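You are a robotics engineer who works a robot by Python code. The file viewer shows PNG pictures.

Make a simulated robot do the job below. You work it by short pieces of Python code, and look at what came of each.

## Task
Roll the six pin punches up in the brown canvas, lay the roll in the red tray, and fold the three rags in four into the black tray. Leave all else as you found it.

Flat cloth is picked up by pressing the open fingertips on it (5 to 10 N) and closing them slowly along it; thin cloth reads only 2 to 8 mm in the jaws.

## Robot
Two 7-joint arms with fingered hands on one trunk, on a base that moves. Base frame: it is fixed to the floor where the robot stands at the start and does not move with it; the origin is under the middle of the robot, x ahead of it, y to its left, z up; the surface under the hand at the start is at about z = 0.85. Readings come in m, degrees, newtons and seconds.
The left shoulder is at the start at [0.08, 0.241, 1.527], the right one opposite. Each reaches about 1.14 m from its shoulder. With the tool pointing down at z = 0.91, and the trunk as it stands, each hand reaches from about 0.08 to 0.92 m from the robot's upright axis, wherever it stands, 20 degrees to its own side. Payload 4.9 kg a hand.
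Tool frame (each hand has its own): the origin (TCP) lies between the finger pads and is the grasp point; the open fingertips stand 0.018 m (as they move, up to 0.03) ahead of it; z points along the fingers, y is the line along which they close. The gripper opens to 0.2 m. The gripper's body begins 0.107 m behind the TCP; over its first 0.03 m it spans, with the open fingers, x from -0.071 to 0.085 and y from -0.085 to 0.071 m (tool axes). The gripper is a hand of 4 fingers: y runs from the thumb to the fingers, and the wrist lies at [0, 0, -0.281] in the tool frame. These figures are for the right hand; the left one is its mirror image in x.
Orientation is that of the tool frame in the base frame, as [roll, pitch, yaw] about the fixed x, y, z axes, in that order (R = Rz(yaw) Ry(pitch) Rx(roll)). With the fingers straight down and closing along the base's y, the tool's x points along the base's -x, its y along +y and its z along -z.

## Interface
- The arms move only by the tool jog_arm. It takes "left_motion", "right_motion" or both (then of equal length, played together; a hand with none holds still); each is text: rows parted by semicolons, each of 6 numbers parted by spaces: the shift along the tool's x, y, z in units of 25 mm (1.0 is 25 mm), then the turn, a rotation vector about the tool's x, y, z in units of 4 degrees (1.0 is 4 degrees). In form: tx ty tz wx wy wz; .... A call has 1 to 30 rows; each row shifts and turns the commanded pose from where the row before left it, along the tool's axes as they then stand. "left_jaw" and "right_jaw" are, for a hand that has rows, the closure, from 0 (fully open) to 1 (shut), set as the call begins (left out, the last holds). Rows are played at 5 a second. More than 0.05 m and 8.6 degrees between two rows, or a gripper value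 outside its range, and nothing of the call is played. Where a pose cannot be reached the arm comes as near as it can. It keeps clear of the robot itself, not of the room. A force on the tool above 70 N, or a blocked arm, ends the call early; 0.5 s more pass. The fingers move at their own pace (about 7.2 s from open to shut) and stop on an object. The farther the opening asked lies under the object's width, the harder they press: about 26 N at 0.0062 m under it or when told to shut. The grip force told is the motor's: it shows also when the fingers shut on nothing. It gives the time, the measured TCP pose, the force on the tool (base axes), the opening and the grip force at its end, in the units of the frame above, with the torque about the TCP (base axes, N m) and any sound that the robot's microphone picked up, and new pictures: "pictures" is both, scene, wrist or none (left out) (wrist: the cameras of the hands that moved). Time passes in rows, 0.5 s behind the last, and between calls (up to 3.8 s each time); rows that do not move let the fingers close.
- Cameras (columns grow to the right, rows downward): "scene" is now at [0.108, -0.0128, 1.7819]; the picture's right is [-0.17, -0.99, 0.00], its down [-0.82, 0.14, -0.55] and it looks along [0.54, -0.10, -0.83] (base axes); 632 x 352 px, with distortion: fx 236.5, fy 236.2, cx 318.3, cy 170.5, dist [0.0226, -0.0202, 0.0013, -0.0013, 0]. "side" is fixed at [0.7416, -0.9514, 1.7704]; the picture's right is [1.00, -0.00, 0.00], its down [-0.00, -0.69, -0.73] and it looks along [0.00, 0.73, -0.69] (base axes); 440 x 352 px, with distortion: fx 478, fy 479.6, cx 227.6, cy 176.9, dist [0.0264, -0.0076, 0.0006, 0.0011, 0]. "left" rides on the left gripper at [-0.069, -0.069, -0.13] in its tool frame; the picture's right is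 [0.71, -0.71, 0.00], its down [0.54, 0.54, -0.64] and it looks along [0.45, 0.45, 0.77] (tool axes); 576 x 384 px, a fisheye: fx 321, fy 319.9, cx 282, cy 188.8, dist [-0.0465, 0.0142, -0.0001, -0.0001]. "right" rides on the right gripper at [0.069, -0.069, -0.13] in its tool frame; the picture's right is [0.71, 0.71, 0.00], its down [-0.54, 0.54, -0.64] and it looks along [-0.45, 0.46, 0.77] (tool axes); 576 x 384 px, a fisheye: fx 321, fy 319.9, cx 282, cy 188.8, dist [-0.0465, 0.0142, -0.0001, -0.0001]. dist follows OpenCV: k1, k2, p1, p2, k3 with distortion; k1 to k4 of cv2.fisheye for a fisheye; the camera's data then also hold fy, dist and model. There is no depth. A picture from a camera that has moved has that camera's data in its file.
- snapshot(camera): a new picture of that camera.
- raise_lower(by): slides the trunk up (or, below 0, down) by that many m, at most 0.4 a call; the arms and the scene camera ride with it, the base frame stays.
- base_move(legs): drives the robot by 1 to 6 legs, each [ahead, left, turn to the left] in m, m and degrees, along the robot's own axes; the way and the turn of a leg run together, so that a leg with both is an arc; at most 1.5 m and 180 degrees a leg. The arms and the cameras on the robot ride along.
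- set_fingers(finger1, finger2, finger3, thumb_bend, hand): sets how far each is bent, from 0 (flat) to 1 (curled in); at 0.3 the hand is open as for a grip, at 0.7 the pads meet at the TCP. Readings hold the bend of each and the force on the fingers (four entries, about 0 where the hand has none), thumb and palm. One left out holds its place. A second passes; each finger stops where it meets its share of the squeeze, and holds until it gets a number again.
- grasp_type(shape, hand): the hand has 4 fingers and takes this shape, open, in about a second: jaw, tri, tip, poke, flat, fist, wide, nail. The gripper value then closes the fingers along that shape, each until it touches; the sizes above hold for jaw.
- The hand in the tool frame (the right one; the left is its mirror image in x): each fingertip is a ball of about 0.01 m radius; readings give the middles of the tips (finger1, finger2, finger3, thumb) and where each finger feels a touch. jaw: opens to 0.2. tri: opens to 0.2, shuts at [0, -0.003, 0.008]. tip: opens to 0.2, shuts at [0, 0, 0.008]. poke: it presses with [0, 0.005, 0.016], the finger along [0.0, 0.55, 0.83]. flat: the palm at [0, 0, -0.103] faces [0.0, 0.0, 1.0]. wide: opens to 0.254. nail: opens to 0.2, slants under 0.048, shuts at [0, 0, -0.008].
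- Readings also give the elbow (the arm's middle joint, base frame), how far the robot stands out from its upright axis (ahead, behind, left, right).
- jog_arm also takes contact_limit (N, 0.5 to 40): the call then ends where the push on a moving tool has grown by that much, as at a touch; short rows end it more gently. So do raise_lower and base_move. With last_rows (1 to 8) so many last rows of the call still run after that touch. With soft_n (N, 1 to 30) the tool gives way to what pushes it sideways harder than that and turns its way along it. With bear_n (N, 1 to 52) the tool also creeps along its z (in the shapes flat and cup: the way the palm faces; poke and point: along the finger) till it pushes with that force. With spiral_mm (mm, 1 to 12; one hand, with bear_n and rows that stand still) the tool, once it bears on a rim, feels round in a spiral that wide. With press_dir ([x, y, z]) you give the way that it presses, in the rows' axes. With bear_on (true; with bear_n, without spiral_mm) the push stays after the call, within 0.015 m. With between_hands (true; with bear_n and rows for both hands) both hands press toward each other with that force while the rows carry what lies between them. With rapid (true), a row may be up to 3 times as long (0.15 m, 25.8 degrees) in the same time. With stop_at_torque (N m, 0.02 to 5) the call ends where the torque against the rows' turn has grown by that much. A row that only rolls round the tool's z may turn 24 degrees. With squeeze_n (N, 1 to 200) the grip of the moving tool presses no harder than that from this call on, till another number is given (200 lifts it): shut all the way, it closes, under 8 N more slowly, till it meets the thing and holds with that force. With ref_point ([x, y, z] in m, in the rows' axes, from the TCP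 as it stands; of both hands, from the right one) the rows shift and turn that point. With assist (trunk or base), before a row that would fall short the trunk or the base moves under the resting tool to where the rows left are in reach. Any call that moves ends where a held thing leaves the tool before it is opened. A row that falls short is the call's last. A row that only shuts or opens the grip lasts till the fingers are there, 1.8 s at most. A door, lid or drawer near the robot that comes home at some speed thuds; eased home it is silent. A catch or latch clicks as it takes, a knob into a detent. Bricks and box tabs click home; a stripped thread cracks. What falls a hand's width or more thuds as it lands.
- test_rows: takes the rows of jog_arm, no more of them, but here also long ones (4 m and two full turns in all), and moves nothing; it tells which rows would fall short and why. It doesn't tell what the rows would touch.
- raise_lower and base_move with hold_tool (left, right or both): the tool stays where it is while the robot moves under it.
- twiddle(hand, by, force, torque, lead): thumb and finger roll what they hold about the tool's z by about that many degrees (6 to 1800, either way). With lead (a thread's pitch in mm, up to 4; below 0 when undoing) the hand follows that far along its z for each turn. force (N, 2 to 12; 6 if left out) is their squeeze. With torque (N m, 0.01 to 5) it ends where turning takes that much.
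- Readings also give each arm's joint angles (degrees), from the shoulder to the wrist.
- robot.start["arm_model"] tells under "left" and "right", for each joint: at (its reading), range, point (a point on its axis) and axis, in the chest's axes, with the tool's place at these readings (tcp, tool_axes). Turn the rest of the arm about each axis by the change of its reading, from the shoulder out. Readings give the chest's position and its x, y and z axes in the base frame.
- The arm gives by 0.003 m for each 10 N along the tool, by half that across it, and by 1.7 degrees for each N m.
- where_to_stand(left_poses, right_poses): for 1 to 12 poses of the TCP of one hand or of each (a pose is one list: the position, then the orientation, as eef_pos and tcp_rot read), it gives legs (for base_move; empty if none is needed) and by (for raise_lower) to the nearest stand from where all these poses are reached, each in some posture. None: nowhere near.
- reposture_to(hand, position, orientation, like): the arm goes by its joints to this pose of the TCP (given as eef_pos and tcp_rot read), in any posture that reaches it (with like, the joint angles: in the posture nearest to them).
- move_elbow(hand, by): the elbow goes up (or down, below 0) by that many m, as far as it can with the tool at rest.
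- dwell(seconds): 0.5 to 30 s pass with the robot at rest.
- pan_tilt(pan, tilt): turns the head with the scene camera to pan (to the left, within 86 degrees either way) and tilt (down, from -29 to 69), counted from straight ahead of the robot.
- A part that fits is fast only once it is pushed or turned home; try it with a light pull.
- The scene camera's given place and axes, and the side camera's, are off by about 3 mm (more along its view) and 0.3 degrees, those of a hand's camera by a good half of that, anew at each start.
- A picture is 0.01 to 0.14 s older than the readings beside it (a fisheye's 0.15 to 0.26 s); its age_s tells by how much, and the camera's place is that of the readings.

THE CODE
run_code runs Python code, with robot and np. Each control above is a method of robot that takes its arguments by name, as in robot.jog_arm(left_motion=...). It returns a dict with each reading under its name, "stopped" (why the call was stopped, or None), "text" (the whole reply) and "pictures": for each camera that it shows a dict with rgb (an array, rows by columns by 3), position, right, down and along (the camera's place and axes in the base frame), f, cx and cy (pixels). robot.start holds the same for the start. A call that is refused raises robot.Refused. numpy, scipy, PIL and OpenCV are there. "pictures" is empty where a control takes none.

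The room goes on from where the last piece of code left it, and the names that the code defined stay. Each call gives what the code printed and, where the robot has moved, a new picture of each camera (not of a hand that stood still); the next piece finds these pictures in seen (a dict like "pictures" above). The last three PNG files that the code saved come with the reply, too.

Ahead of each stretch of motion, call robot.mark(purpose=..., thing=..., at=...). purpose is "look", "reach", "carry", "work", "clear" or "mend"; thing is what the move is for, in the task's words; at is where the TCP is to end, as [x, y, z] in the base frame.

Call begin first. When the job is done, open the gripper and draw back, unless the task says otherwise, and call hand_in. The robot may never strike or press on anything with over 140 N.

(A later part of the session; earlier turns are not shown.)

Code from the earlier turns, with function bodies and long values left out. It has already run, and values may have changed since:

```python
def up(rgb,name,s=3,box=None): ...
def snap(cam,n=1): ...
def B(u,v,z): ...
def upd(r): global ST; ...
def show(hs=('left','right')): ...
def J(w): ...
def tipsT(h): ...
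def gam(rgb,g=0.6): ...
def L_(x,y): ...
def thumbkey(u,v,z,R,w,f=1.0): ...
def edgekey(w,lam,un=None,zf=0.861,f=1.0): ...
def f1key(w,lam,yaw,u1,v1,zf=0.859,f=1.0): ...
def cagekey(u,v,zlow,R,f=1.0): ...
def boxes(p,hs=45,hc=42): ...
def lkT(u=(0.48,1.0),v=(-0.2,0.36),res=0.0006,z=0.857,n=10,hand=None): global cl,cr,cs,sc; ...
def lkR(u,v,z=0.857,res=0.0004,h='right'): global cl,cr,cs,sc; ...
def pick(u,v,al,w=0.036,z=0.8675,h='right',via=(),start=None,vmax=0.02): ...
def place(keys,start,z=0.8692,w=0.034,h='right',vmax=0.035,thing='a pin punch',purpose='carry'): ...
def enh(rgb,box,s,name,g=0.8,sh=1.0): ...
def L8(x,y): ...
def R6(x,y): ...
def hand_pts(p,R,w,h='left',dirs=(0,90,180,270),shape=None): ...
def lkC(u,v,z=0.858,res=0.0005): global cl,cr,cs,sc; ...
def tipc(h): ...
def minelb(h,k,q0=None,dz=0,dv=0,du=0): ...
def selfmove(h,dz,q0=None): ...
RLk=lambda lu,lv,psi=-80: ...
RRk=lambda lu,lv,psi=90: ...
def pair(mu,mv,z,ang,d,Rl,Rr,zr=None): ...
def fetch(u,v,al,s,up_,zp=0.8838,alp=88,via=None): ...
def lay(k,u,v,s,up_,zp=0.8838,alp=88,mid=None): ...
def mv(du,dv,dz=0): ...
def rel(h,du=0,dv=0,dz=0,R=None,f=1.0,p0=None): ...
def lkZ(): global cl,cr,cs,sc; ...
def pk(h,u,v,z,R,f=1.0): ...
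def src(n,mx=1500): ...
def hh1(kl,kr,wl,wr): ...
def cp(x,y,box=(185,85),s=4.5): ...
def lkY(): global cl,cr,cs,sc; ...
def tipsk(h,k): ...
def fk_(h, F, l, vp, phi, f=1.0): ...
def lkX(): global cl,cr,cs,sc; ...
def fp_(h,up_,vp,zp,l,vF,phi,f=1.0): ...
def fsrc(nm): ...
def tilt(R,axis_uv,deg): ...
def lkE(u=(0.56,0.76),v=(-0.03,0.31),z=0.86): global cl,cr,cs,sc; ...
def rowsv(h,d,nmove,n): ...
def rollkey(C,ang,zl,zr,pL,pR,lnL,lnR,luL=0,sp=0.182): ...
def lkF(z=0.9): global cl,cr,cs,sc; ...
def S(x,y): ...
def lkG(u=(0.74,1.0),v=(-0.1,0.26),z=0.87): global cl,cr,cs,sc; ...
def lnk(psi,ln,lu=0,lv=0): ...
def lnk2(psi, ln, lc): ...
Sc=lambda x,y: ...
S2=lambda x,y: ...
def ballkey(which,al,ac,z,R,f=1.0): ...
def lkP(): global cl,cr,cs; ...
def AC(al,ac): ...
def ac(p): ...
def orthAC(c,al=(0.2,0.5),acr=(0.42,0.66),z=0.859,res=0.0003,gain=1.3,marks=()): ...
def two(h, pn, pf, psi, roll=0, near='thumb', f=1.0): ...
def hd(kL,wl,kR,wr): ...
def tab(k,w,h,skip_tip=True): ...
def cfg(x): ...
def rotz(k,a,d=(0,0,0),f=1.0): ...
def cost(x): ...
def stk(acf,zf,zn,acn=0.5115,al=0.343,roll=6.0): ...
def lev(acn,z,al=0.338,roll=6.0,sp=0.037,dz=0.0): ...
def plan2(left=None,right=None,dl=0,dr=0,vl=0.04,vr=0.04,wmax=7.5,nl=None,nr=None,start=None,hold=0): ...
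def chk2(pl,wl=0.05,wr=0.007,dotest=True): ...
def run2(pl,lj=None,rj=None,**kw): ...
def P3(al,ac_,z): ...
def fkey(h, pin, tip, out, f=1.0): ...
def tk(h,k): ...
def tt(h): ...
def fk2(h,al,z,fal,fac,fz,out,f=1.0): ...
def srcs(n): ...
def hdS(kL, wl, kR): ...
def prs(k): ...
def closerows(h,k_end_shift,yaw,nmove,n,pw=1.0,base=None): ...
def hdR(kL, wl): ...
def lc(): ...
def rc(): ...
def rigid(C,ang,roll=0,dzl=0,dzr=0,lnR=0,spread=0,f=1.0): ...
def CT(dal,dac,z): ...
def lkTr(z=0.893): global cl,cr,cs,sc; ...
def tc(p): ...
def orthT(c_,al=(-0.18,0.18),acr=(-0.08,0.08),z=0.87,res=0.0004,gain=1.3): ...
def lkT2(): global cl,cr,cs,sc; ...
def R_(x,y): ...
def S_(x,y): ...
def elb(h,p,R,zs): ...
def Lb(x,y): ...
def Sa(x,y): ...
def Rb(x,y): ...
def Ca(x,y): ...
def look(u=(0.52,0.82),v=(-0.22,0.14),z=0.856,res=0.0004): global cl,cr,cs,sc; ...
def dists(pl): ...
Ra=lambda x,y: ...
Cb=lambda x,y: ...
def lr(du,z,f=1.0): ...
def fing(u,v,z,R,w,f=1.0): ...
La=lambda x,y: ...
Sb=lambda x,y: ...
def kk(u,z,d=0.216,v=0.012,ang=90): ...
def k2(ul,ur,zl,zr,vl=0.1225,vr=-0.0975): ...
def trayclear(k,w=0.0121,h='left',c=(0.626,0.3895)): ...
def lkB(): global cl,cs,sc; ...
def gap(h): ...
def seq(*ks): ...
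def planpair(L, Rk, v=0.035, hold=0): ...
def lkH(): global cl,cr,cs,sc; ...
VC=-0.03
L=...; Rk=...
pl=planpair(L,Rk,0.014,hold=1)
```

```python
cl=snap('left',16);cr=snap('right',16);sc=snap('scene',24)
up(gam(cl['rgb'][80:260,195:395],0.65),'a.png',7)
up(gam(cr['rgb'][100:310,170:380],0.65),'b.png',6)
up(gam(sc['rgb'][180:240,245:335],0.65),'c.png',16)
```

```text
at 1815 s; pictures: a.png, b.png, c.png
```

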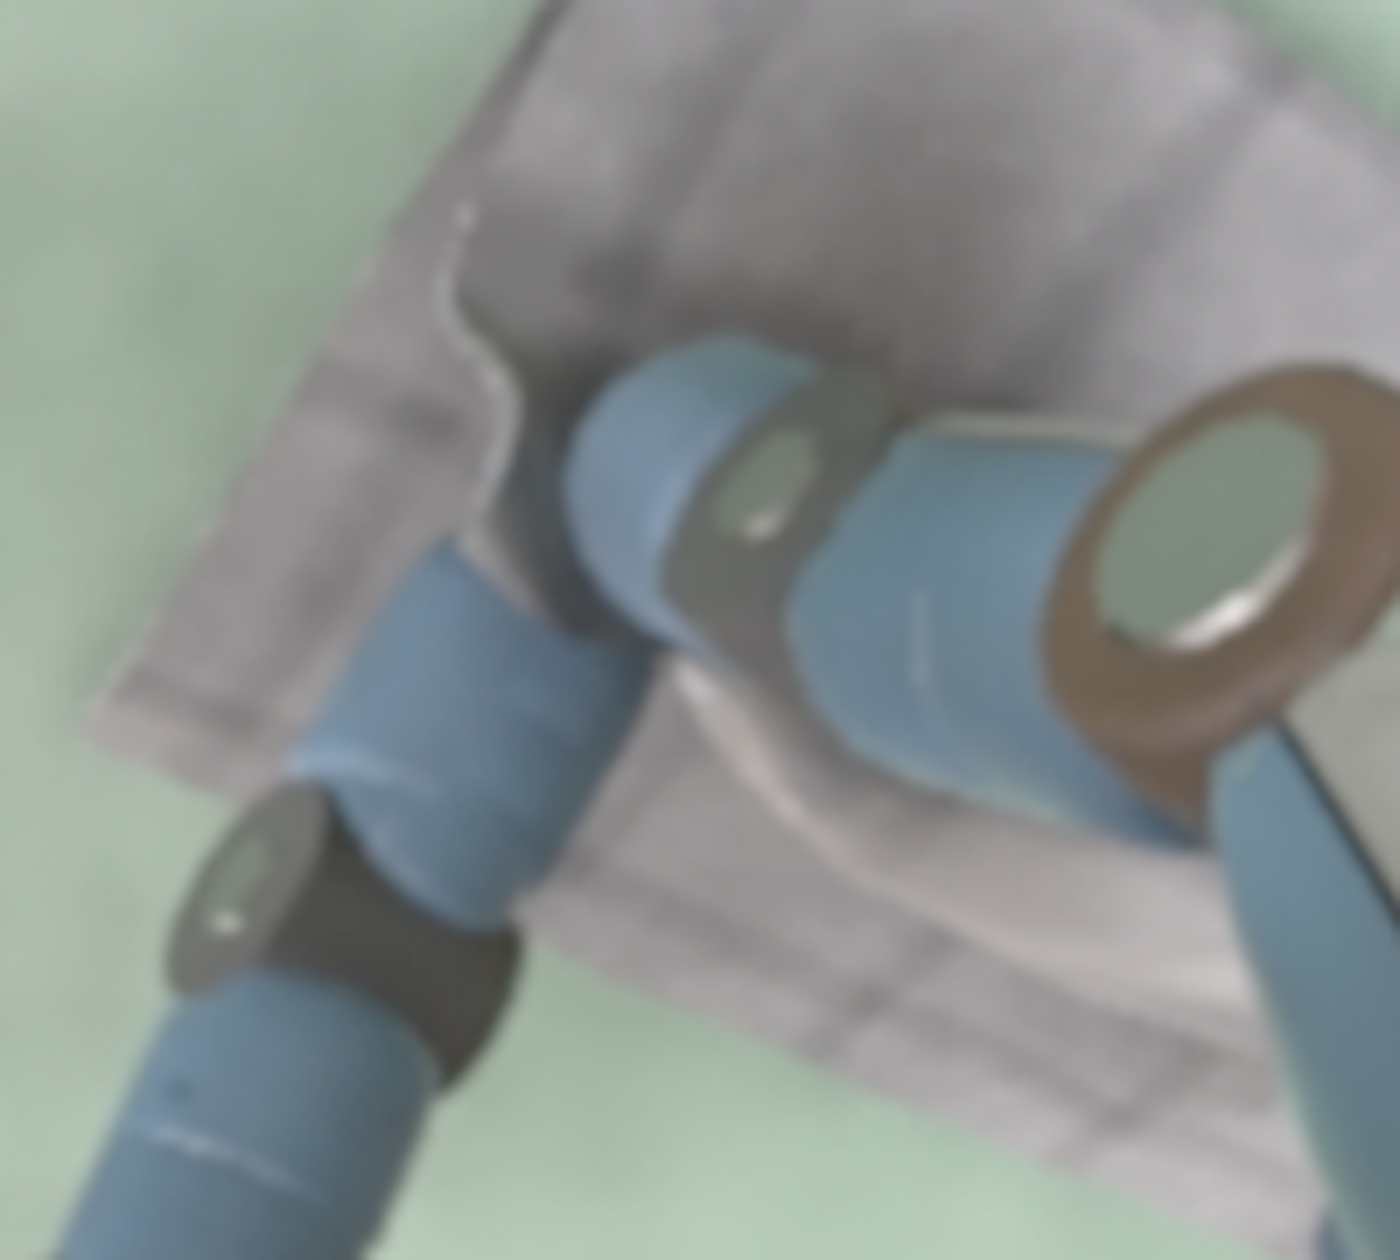

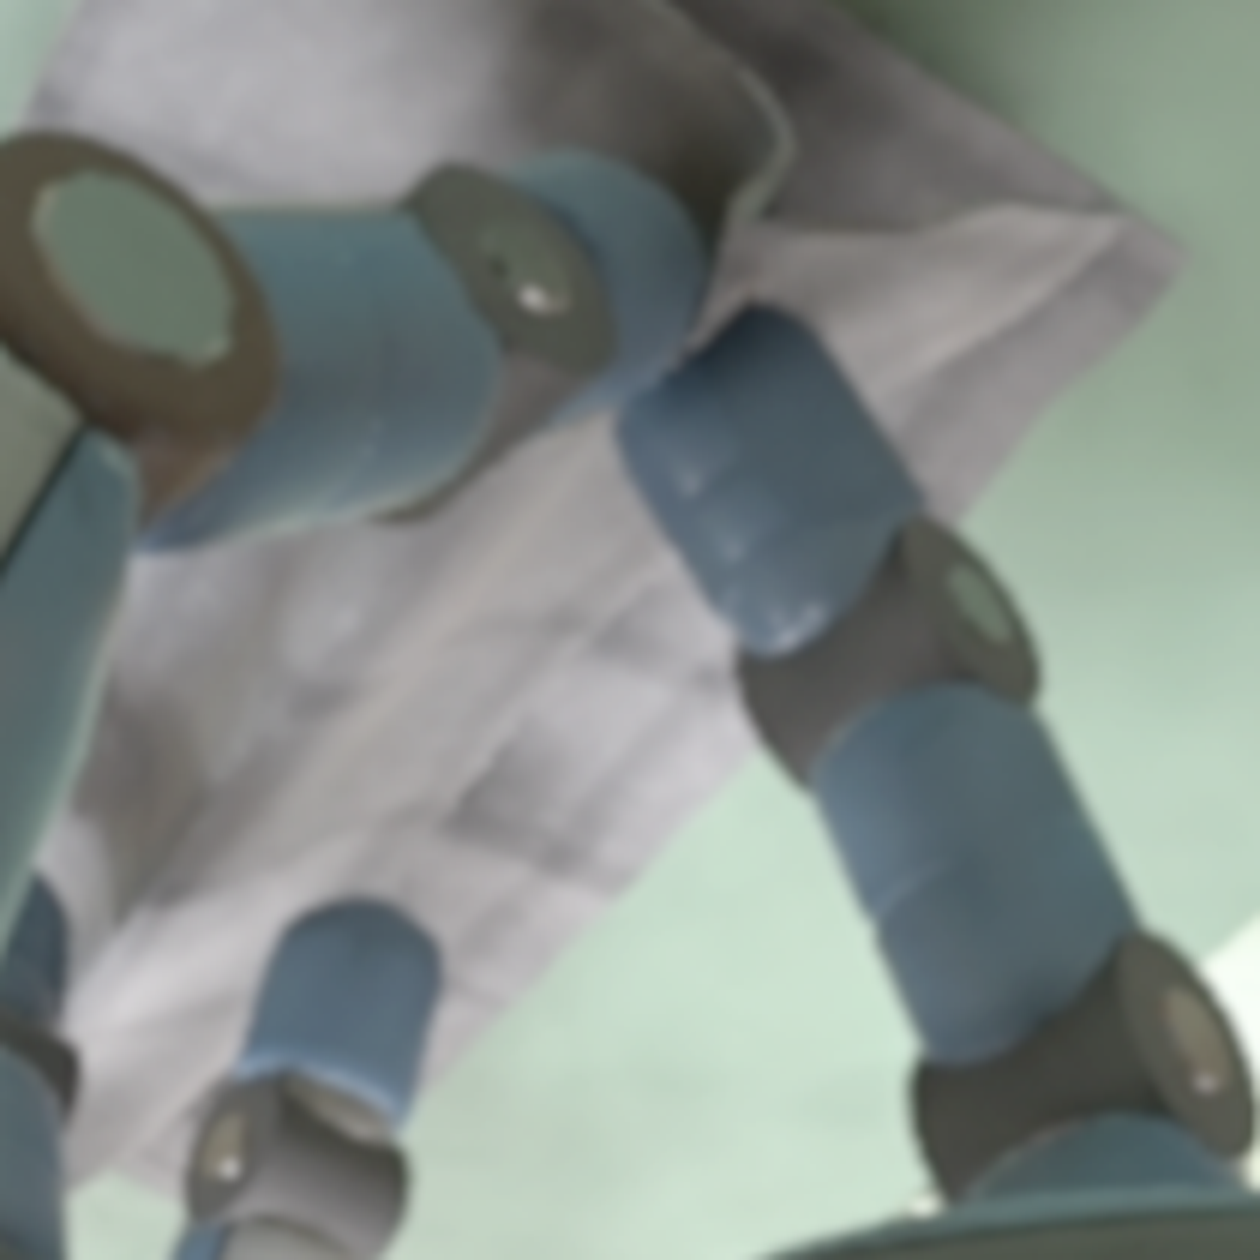

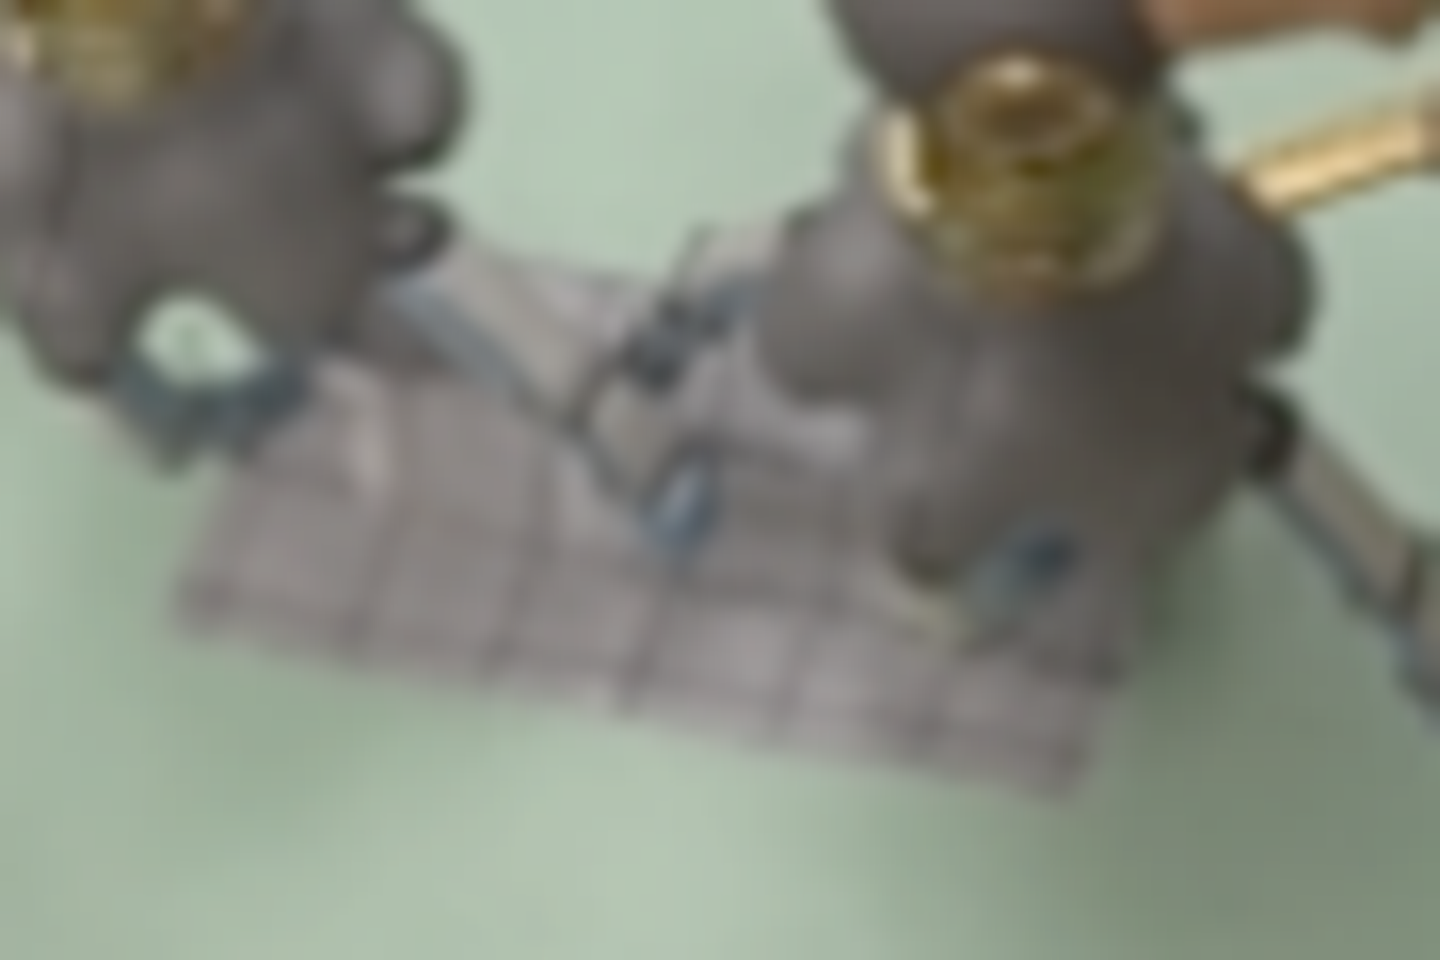

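```python
L,Rk=seq(k2(0.665,0.645,0.878,0.878,0.083,-0.127),k2(0.668,0.648,0.8645,0.8645,0.083,-0.127))
pl=planpair(L,Rk,0.008,hold=1)
robot.mark(purpose='work',thing='grey rag',at=[float(x) for x in L[-1][0]])
r=run2(pl)
print('gap',gap('left'),gap('right'),tipsT('left'),tipsT('right'))
look(u=(0.54,0.80),v=(-0.19,0.14),z=0.855,res=0.00035)
```

```text
t 1816.7 stopped None
left uvz [0.6675 0.0824 0.8721] psi,lu,lv [164.1   0.   -0. ] F [0.3, -1.1, 0.7] w 0.0 grip 26.4 ff [0.0, 0.0, 0.0, 0.1, 0.1, 0.0] 
    elbow [0.406 0.333 1.361] q [37.8, 65.4, -121.2, 92.2, 60.6, -62.9, -145.4]
right uvz [ 0.6485 -0.1263  0.8723] psi,lu,lv [163.9  -0.   -0.1] F [2.8, 0.9, -0.2] w 0.001 grip 26.1 ff [0.0, 0.0, 0.0, 0.0, 0.1, 0.0] 
    elbow [ 0.6798 -0.5025  1.331 ] q [33.7, 61.1, -122.0, 100.4, 52.6, -68.2, -63.2]
    err left [-0.0005 -0.0006 -0.0004] 0.1 rows 6
    err right [ 0.0005  0.0007 -0.0002] 0.14 rows 6
    ['stops so far: 1']
gap 0.0206 0.0173 [array([0.6997, 0.1937, 0.8661]), array([0.6567, 0.0844, 0.8633]), array([ 0.6362, -0.0286,  0.8662]), array([0.6768, 0.0798, 0.8632])] [array([ 0.6165, -0.2371,  0.8651]), array([ 0.6407, -0.1245,  0.8654]), array([ 0.6816, -0.0153,  0.8659]), array([ 0.6576, -0.1286,  0.8648])]
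at 1817 s; pictures: scene, right, left, side, a.png, b.png, c.png
```

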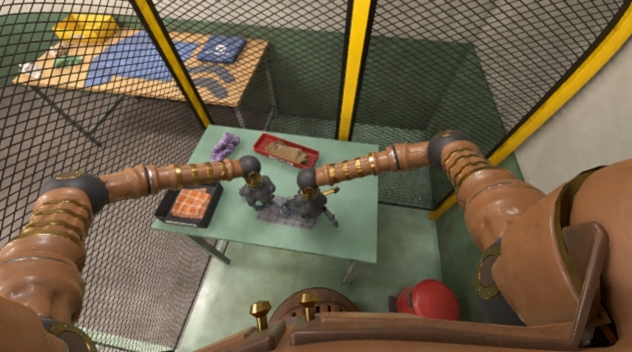

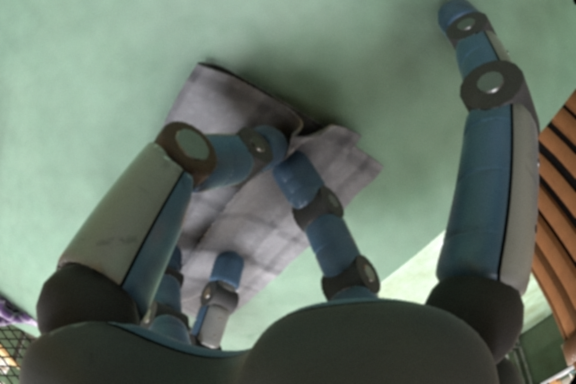

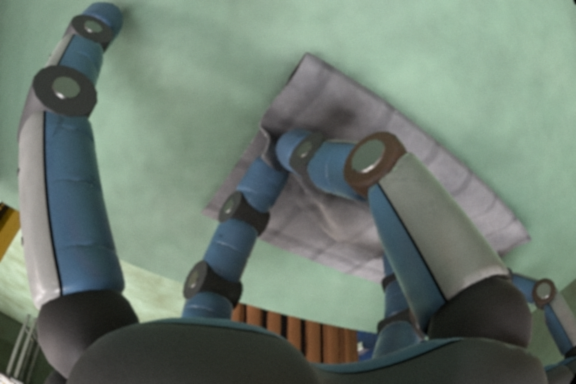

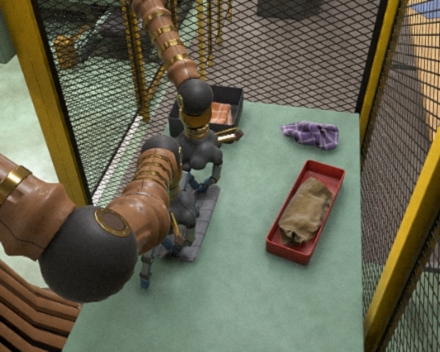

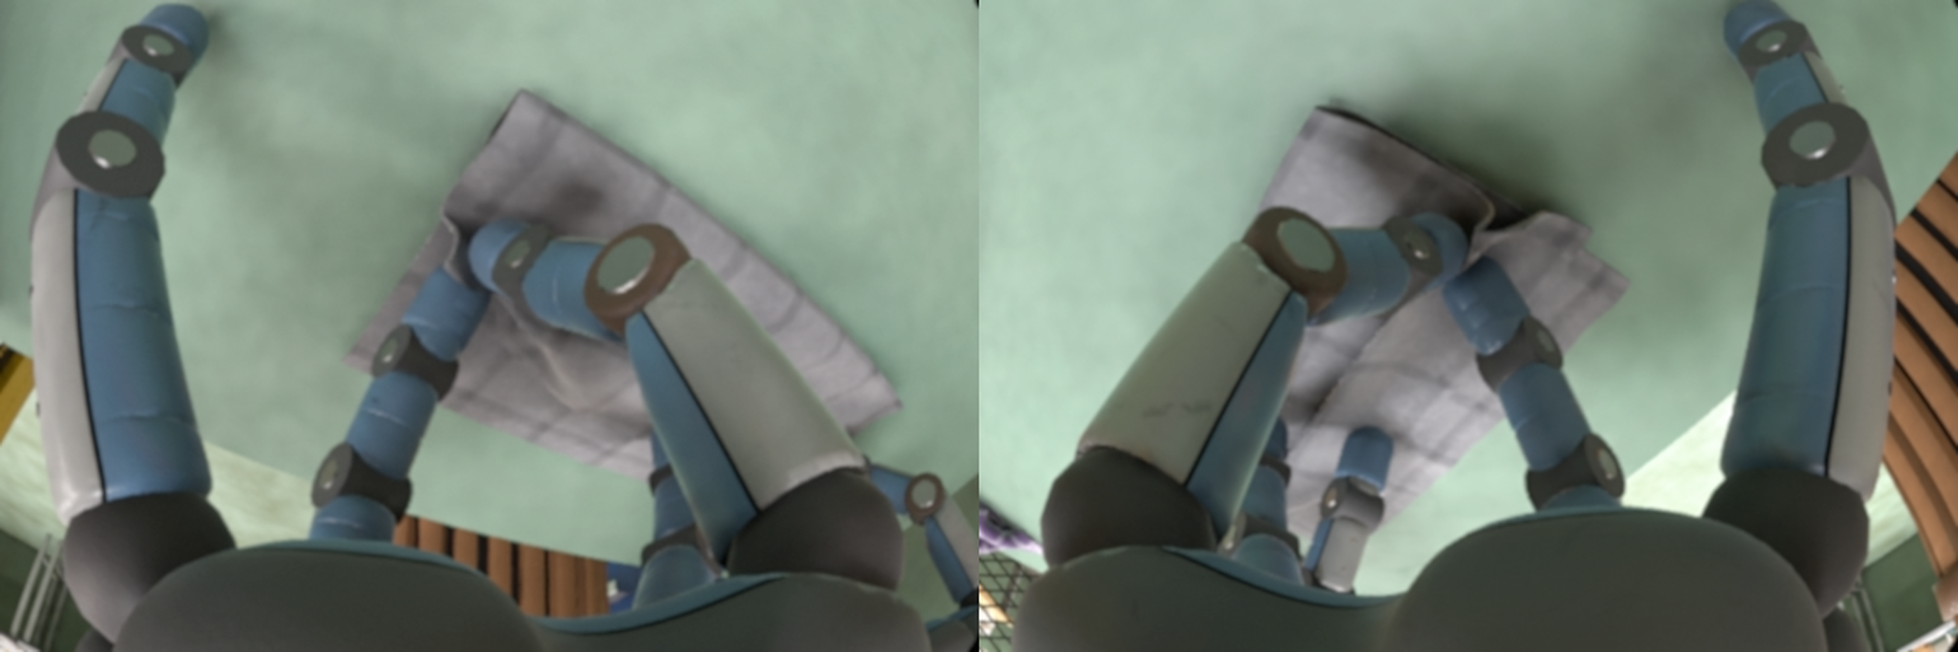

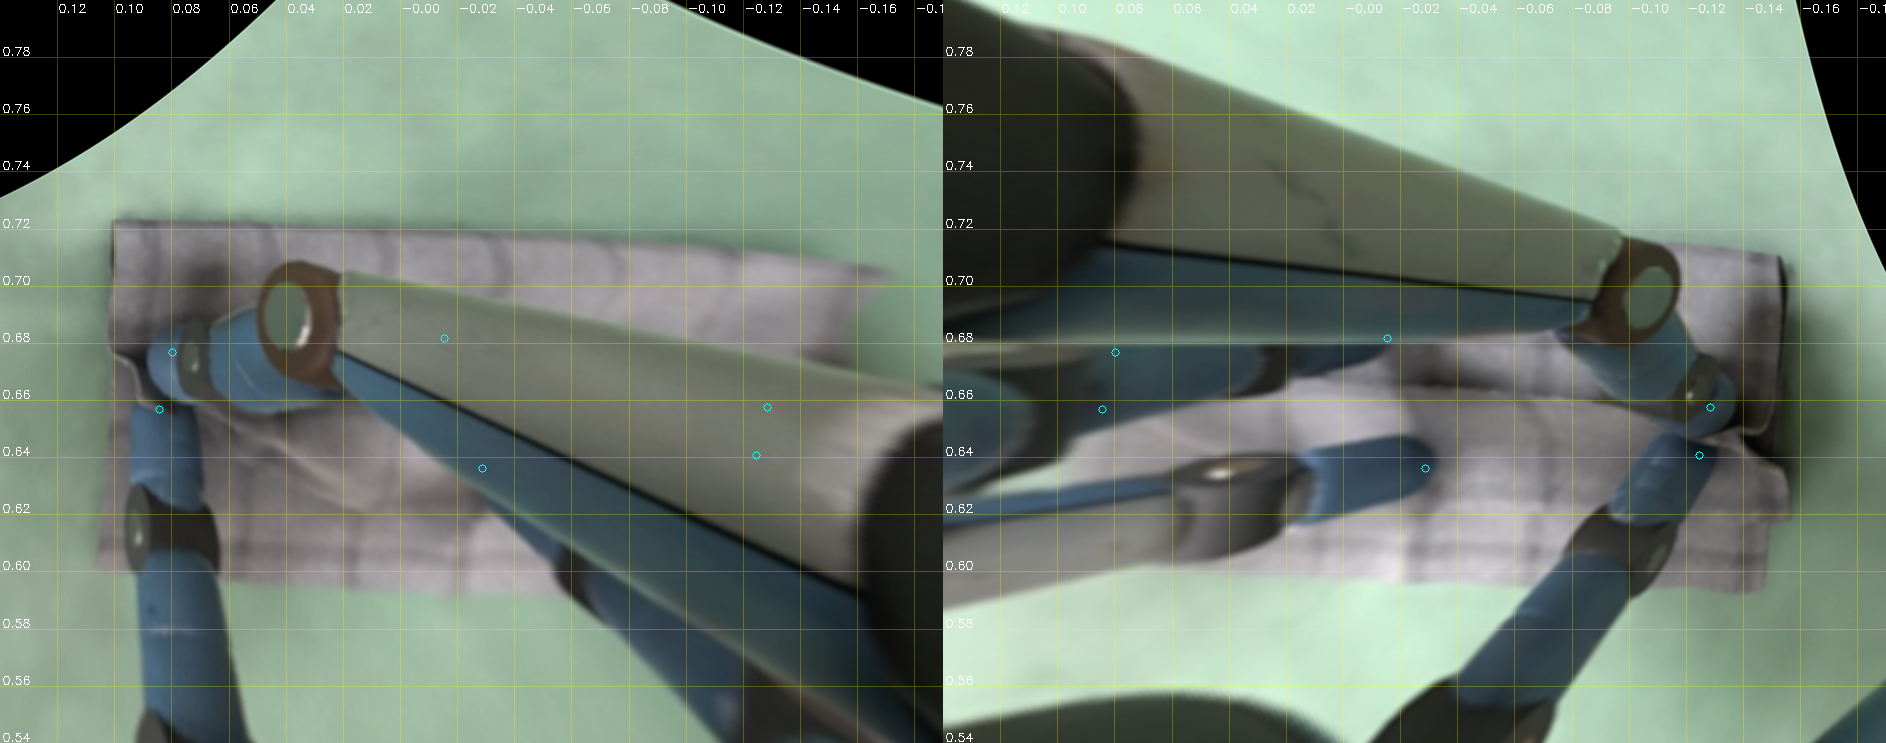

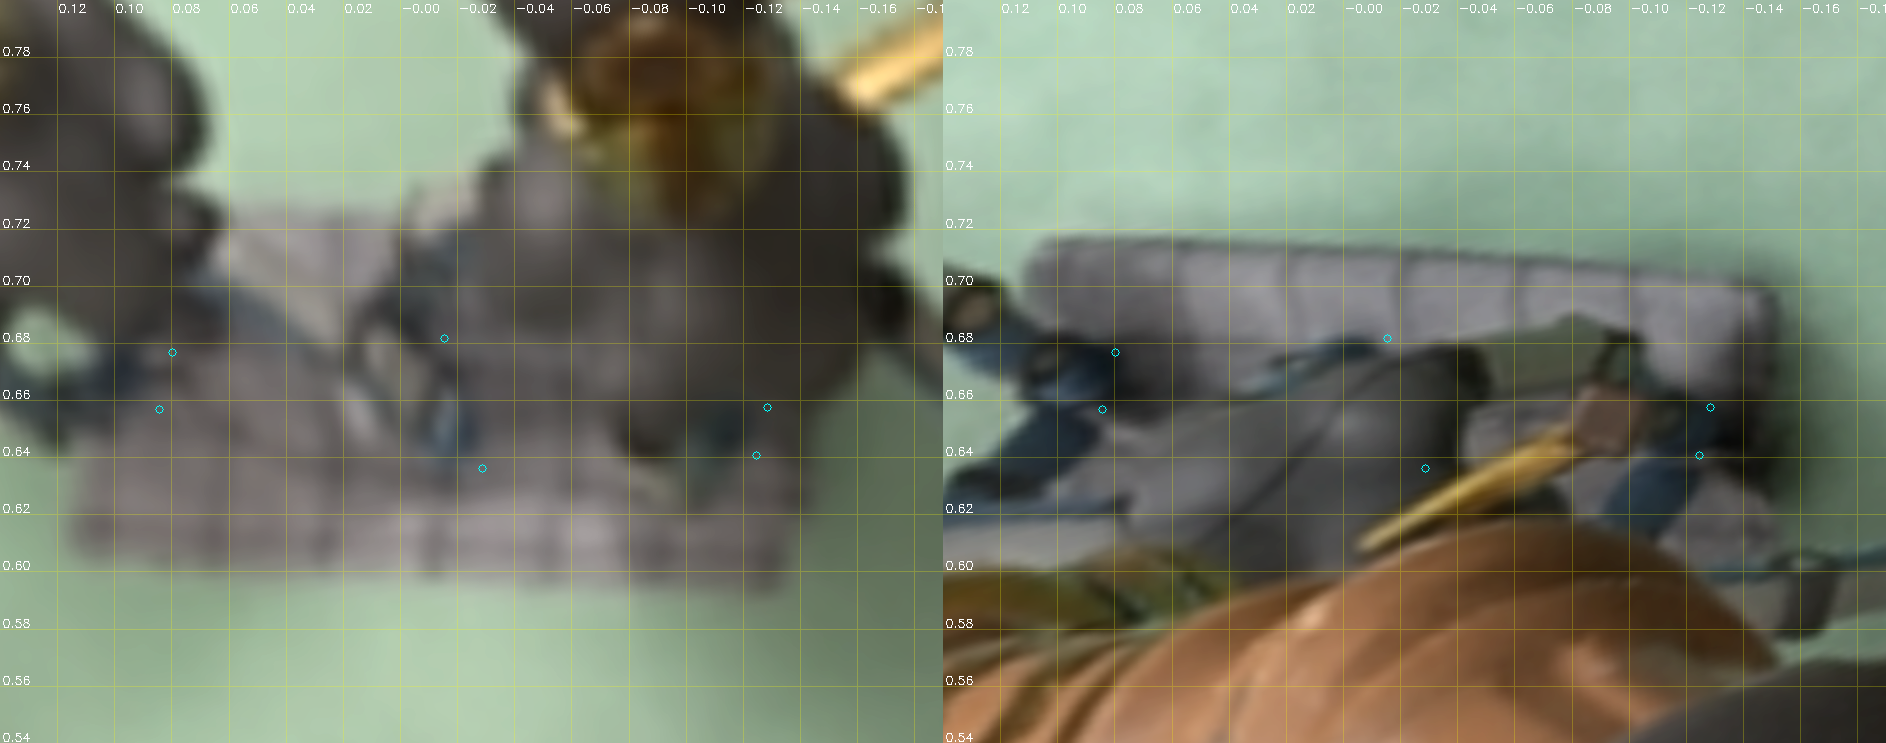

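```python
def openrows(h,w,n0=2,rate=0.0028,N=11):
    rows=[];d=0
    for i in range(N):
        s=0 if i<n0 else min(rate,w/2-d)
        d+=s;rows.append('0 %.4f 0 0 0 0'%(s/0.025))
    return '; '.join(rows)
robot.mark(purpose='work',thing='grey rag',at=[float(x) for x in B(0.648,0.088,0.871)])
r=upd(robot.jog_arm(left_motion=openrows('left',0.042),right_motion=openrows('right',0.03),left_jaw=J(0.042),right_jaw=J(0.03),bear_n=3.5))
show();print(tipsT('left'),tipsT('right'))
look(u=(0.54,0.80),v=(-0.19,0.14),z=0.855,res=0.00035)
```

```text
t 1820.0 stopped None
left uvz [0.6474 0.0878 0.8707] psi,lu,lv [164.   -0.2   0.1] F [0.0, -1.8, 2.7] w 0.0413 grip 0.0 ff [0.0, 0.0, 0.0, 0.1, 0.1, 0.0] 
    elbow [0.3917 0.3446 1.361 ] q [40.4, 65.6, -122.9, 95.1, 58.8, -62.6, -144.2]
right uvz [ 0.6339 -0.1226  0.8704] psi,lu,lv [163.9  -0.   -0.1] F [1.6, -0.1, 3.6] w 0.0294 grip 0.1 ff [0.0, 0.0, 0.0, 0.0, 0.0, 0.0] 
    elbow [ 0.6771 -0.499   1.325 ] q [33.3, 60.3, -122.4, 101.2, 51.5, -68.8, -61.6]
[array([0.6872, 0.2262, 0.8813]), array([0.6174, 0.0968, 0.8622]), array([ 0.6071, -0.0519,  0.8831]), array([0.6767, 0.079 , 0.8612])] [array([ 0.5926, -0.263 ,  0.8825]), array([ 0.611 , -0.1153,  0.8626]), array([0.6753, 0.0173, 0.8833]), array([ 0.6583, -0.1293,  0.8622])]
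at 1820 s; pictures: scene, right, left, side, a.png, b.png, c.png
```

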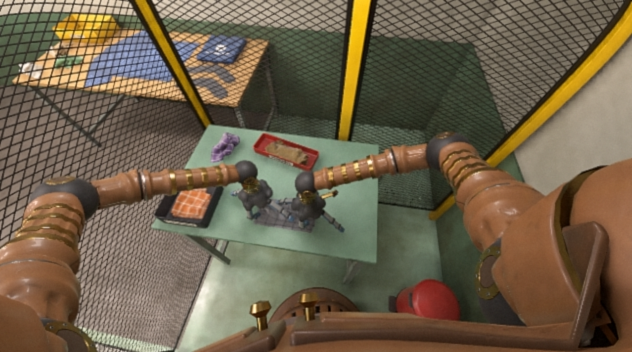

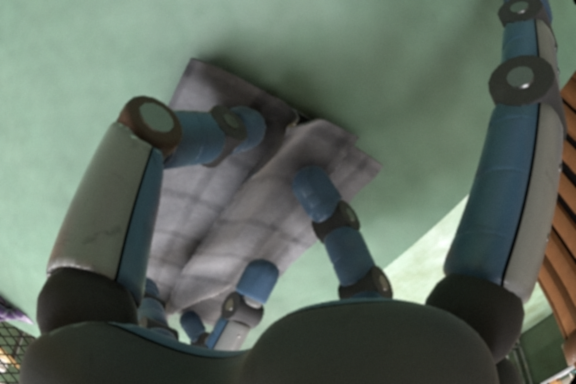

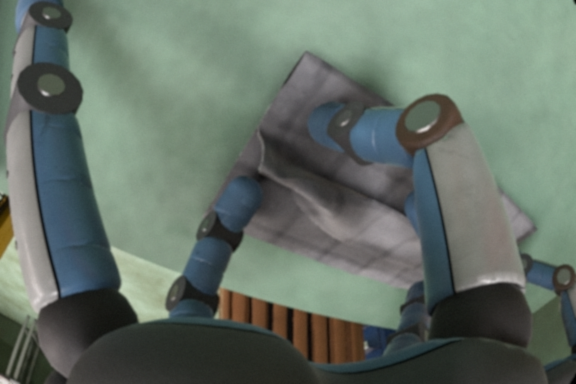

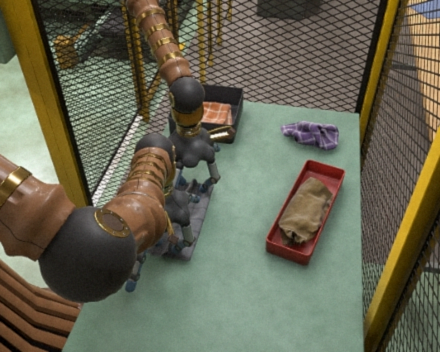

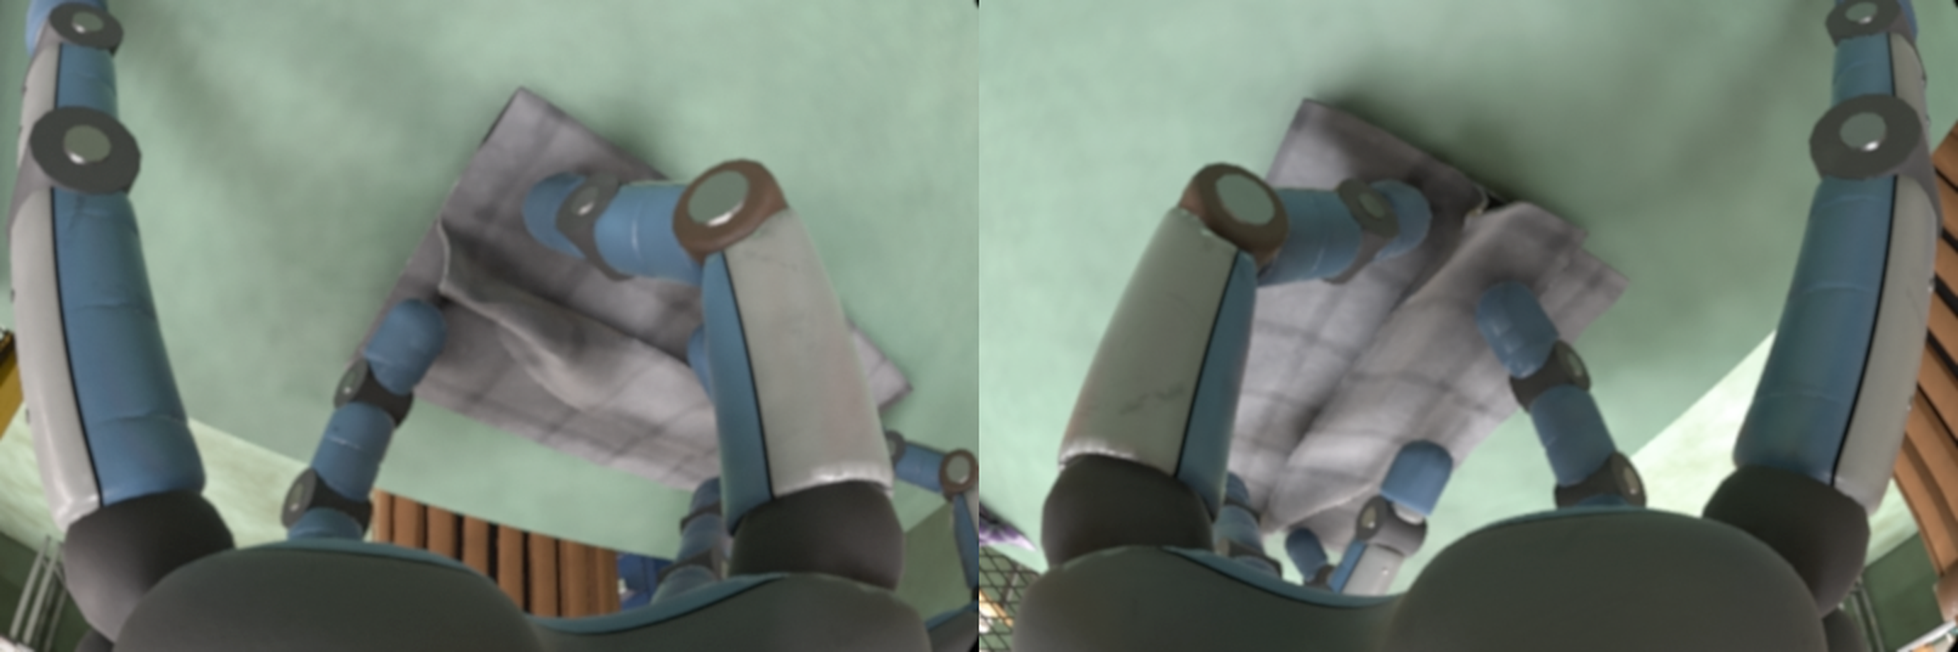

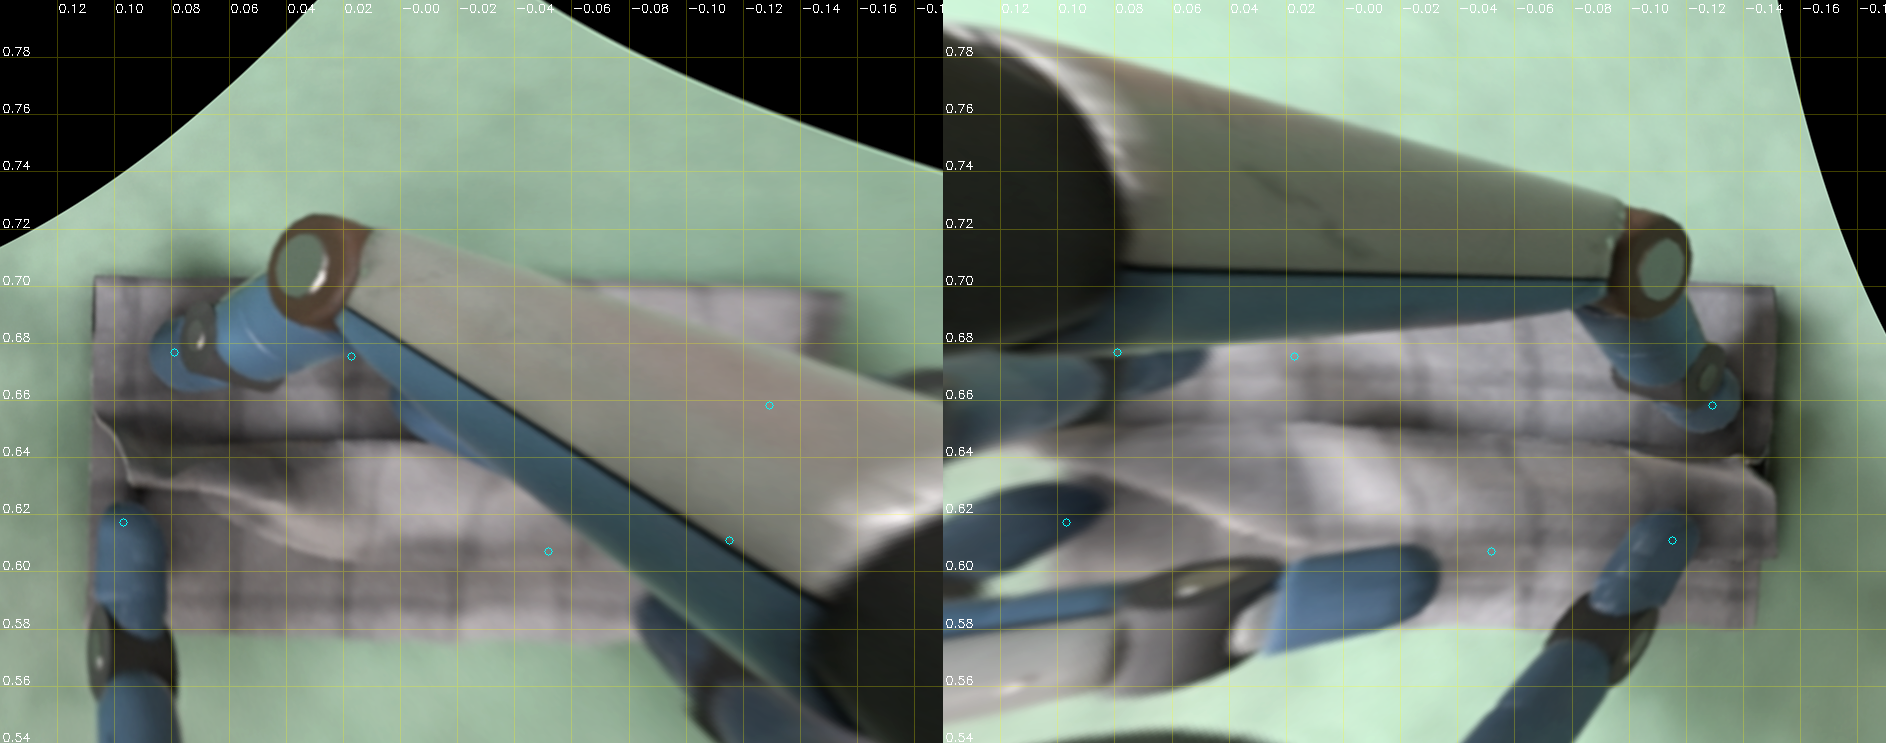

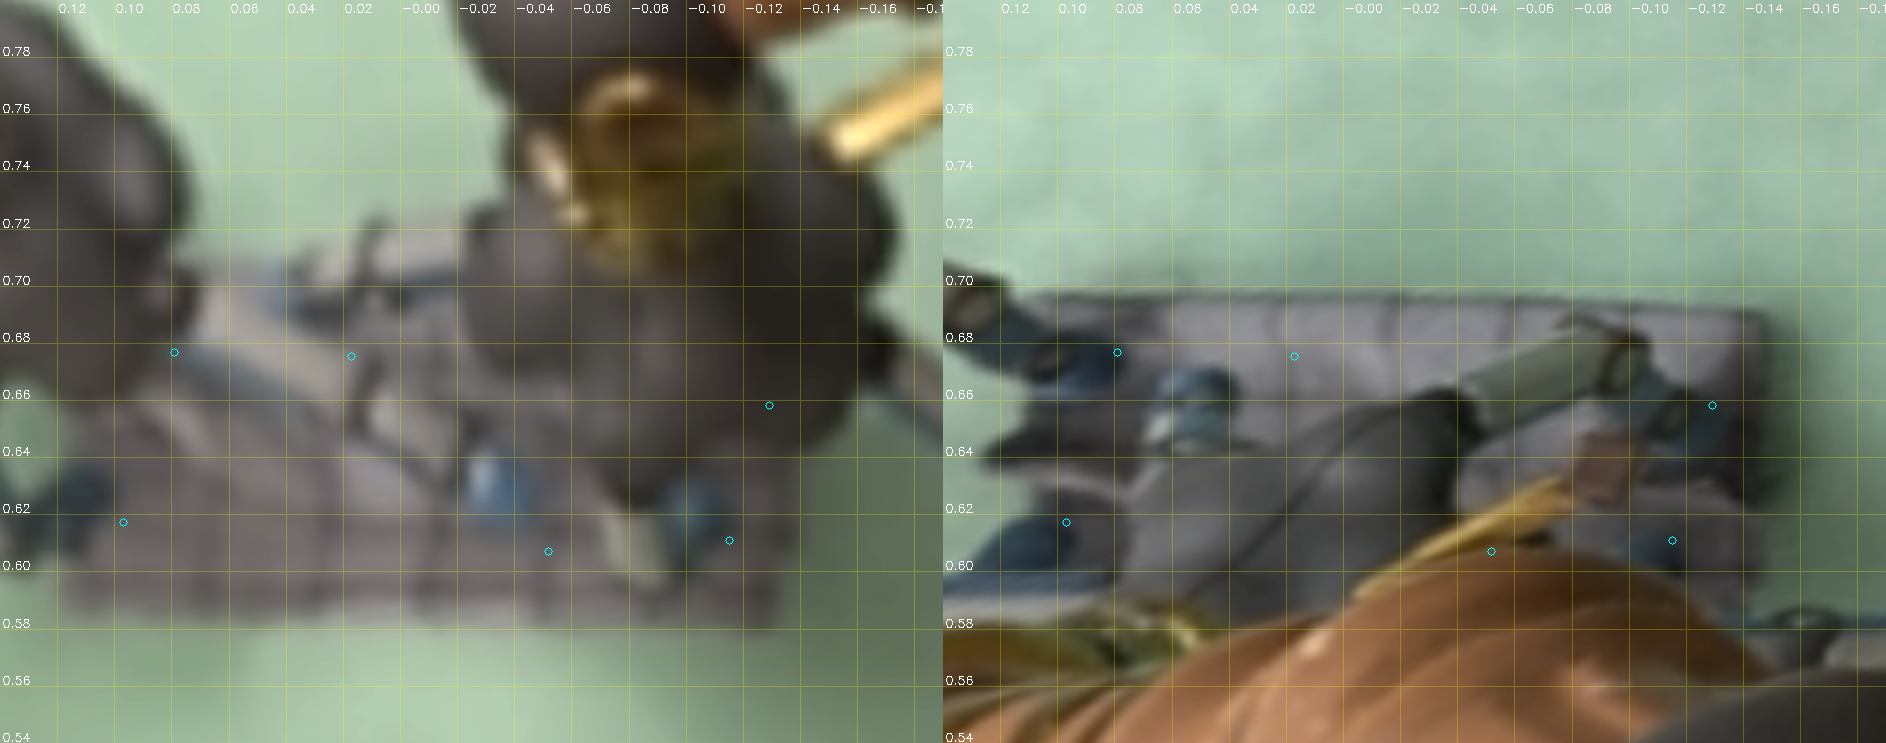

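```python
cl=snap('left',20);cr=snap('right',20);cs=snap('side',20)
up(enh(cl['rgb'][100:280,215:425]) if False else gam(cl['rgb'][100:280,215:425],0.65),'a.png',7)
up(gam(cr['rgb'][90:340,150:390],0.65),'b.png',5)
up(gam(cs['rgb'][165:265,150:230],0.6),'c.png',12)
```

```text
at 1820 s; pictures: a.png, b.png, c.png
```

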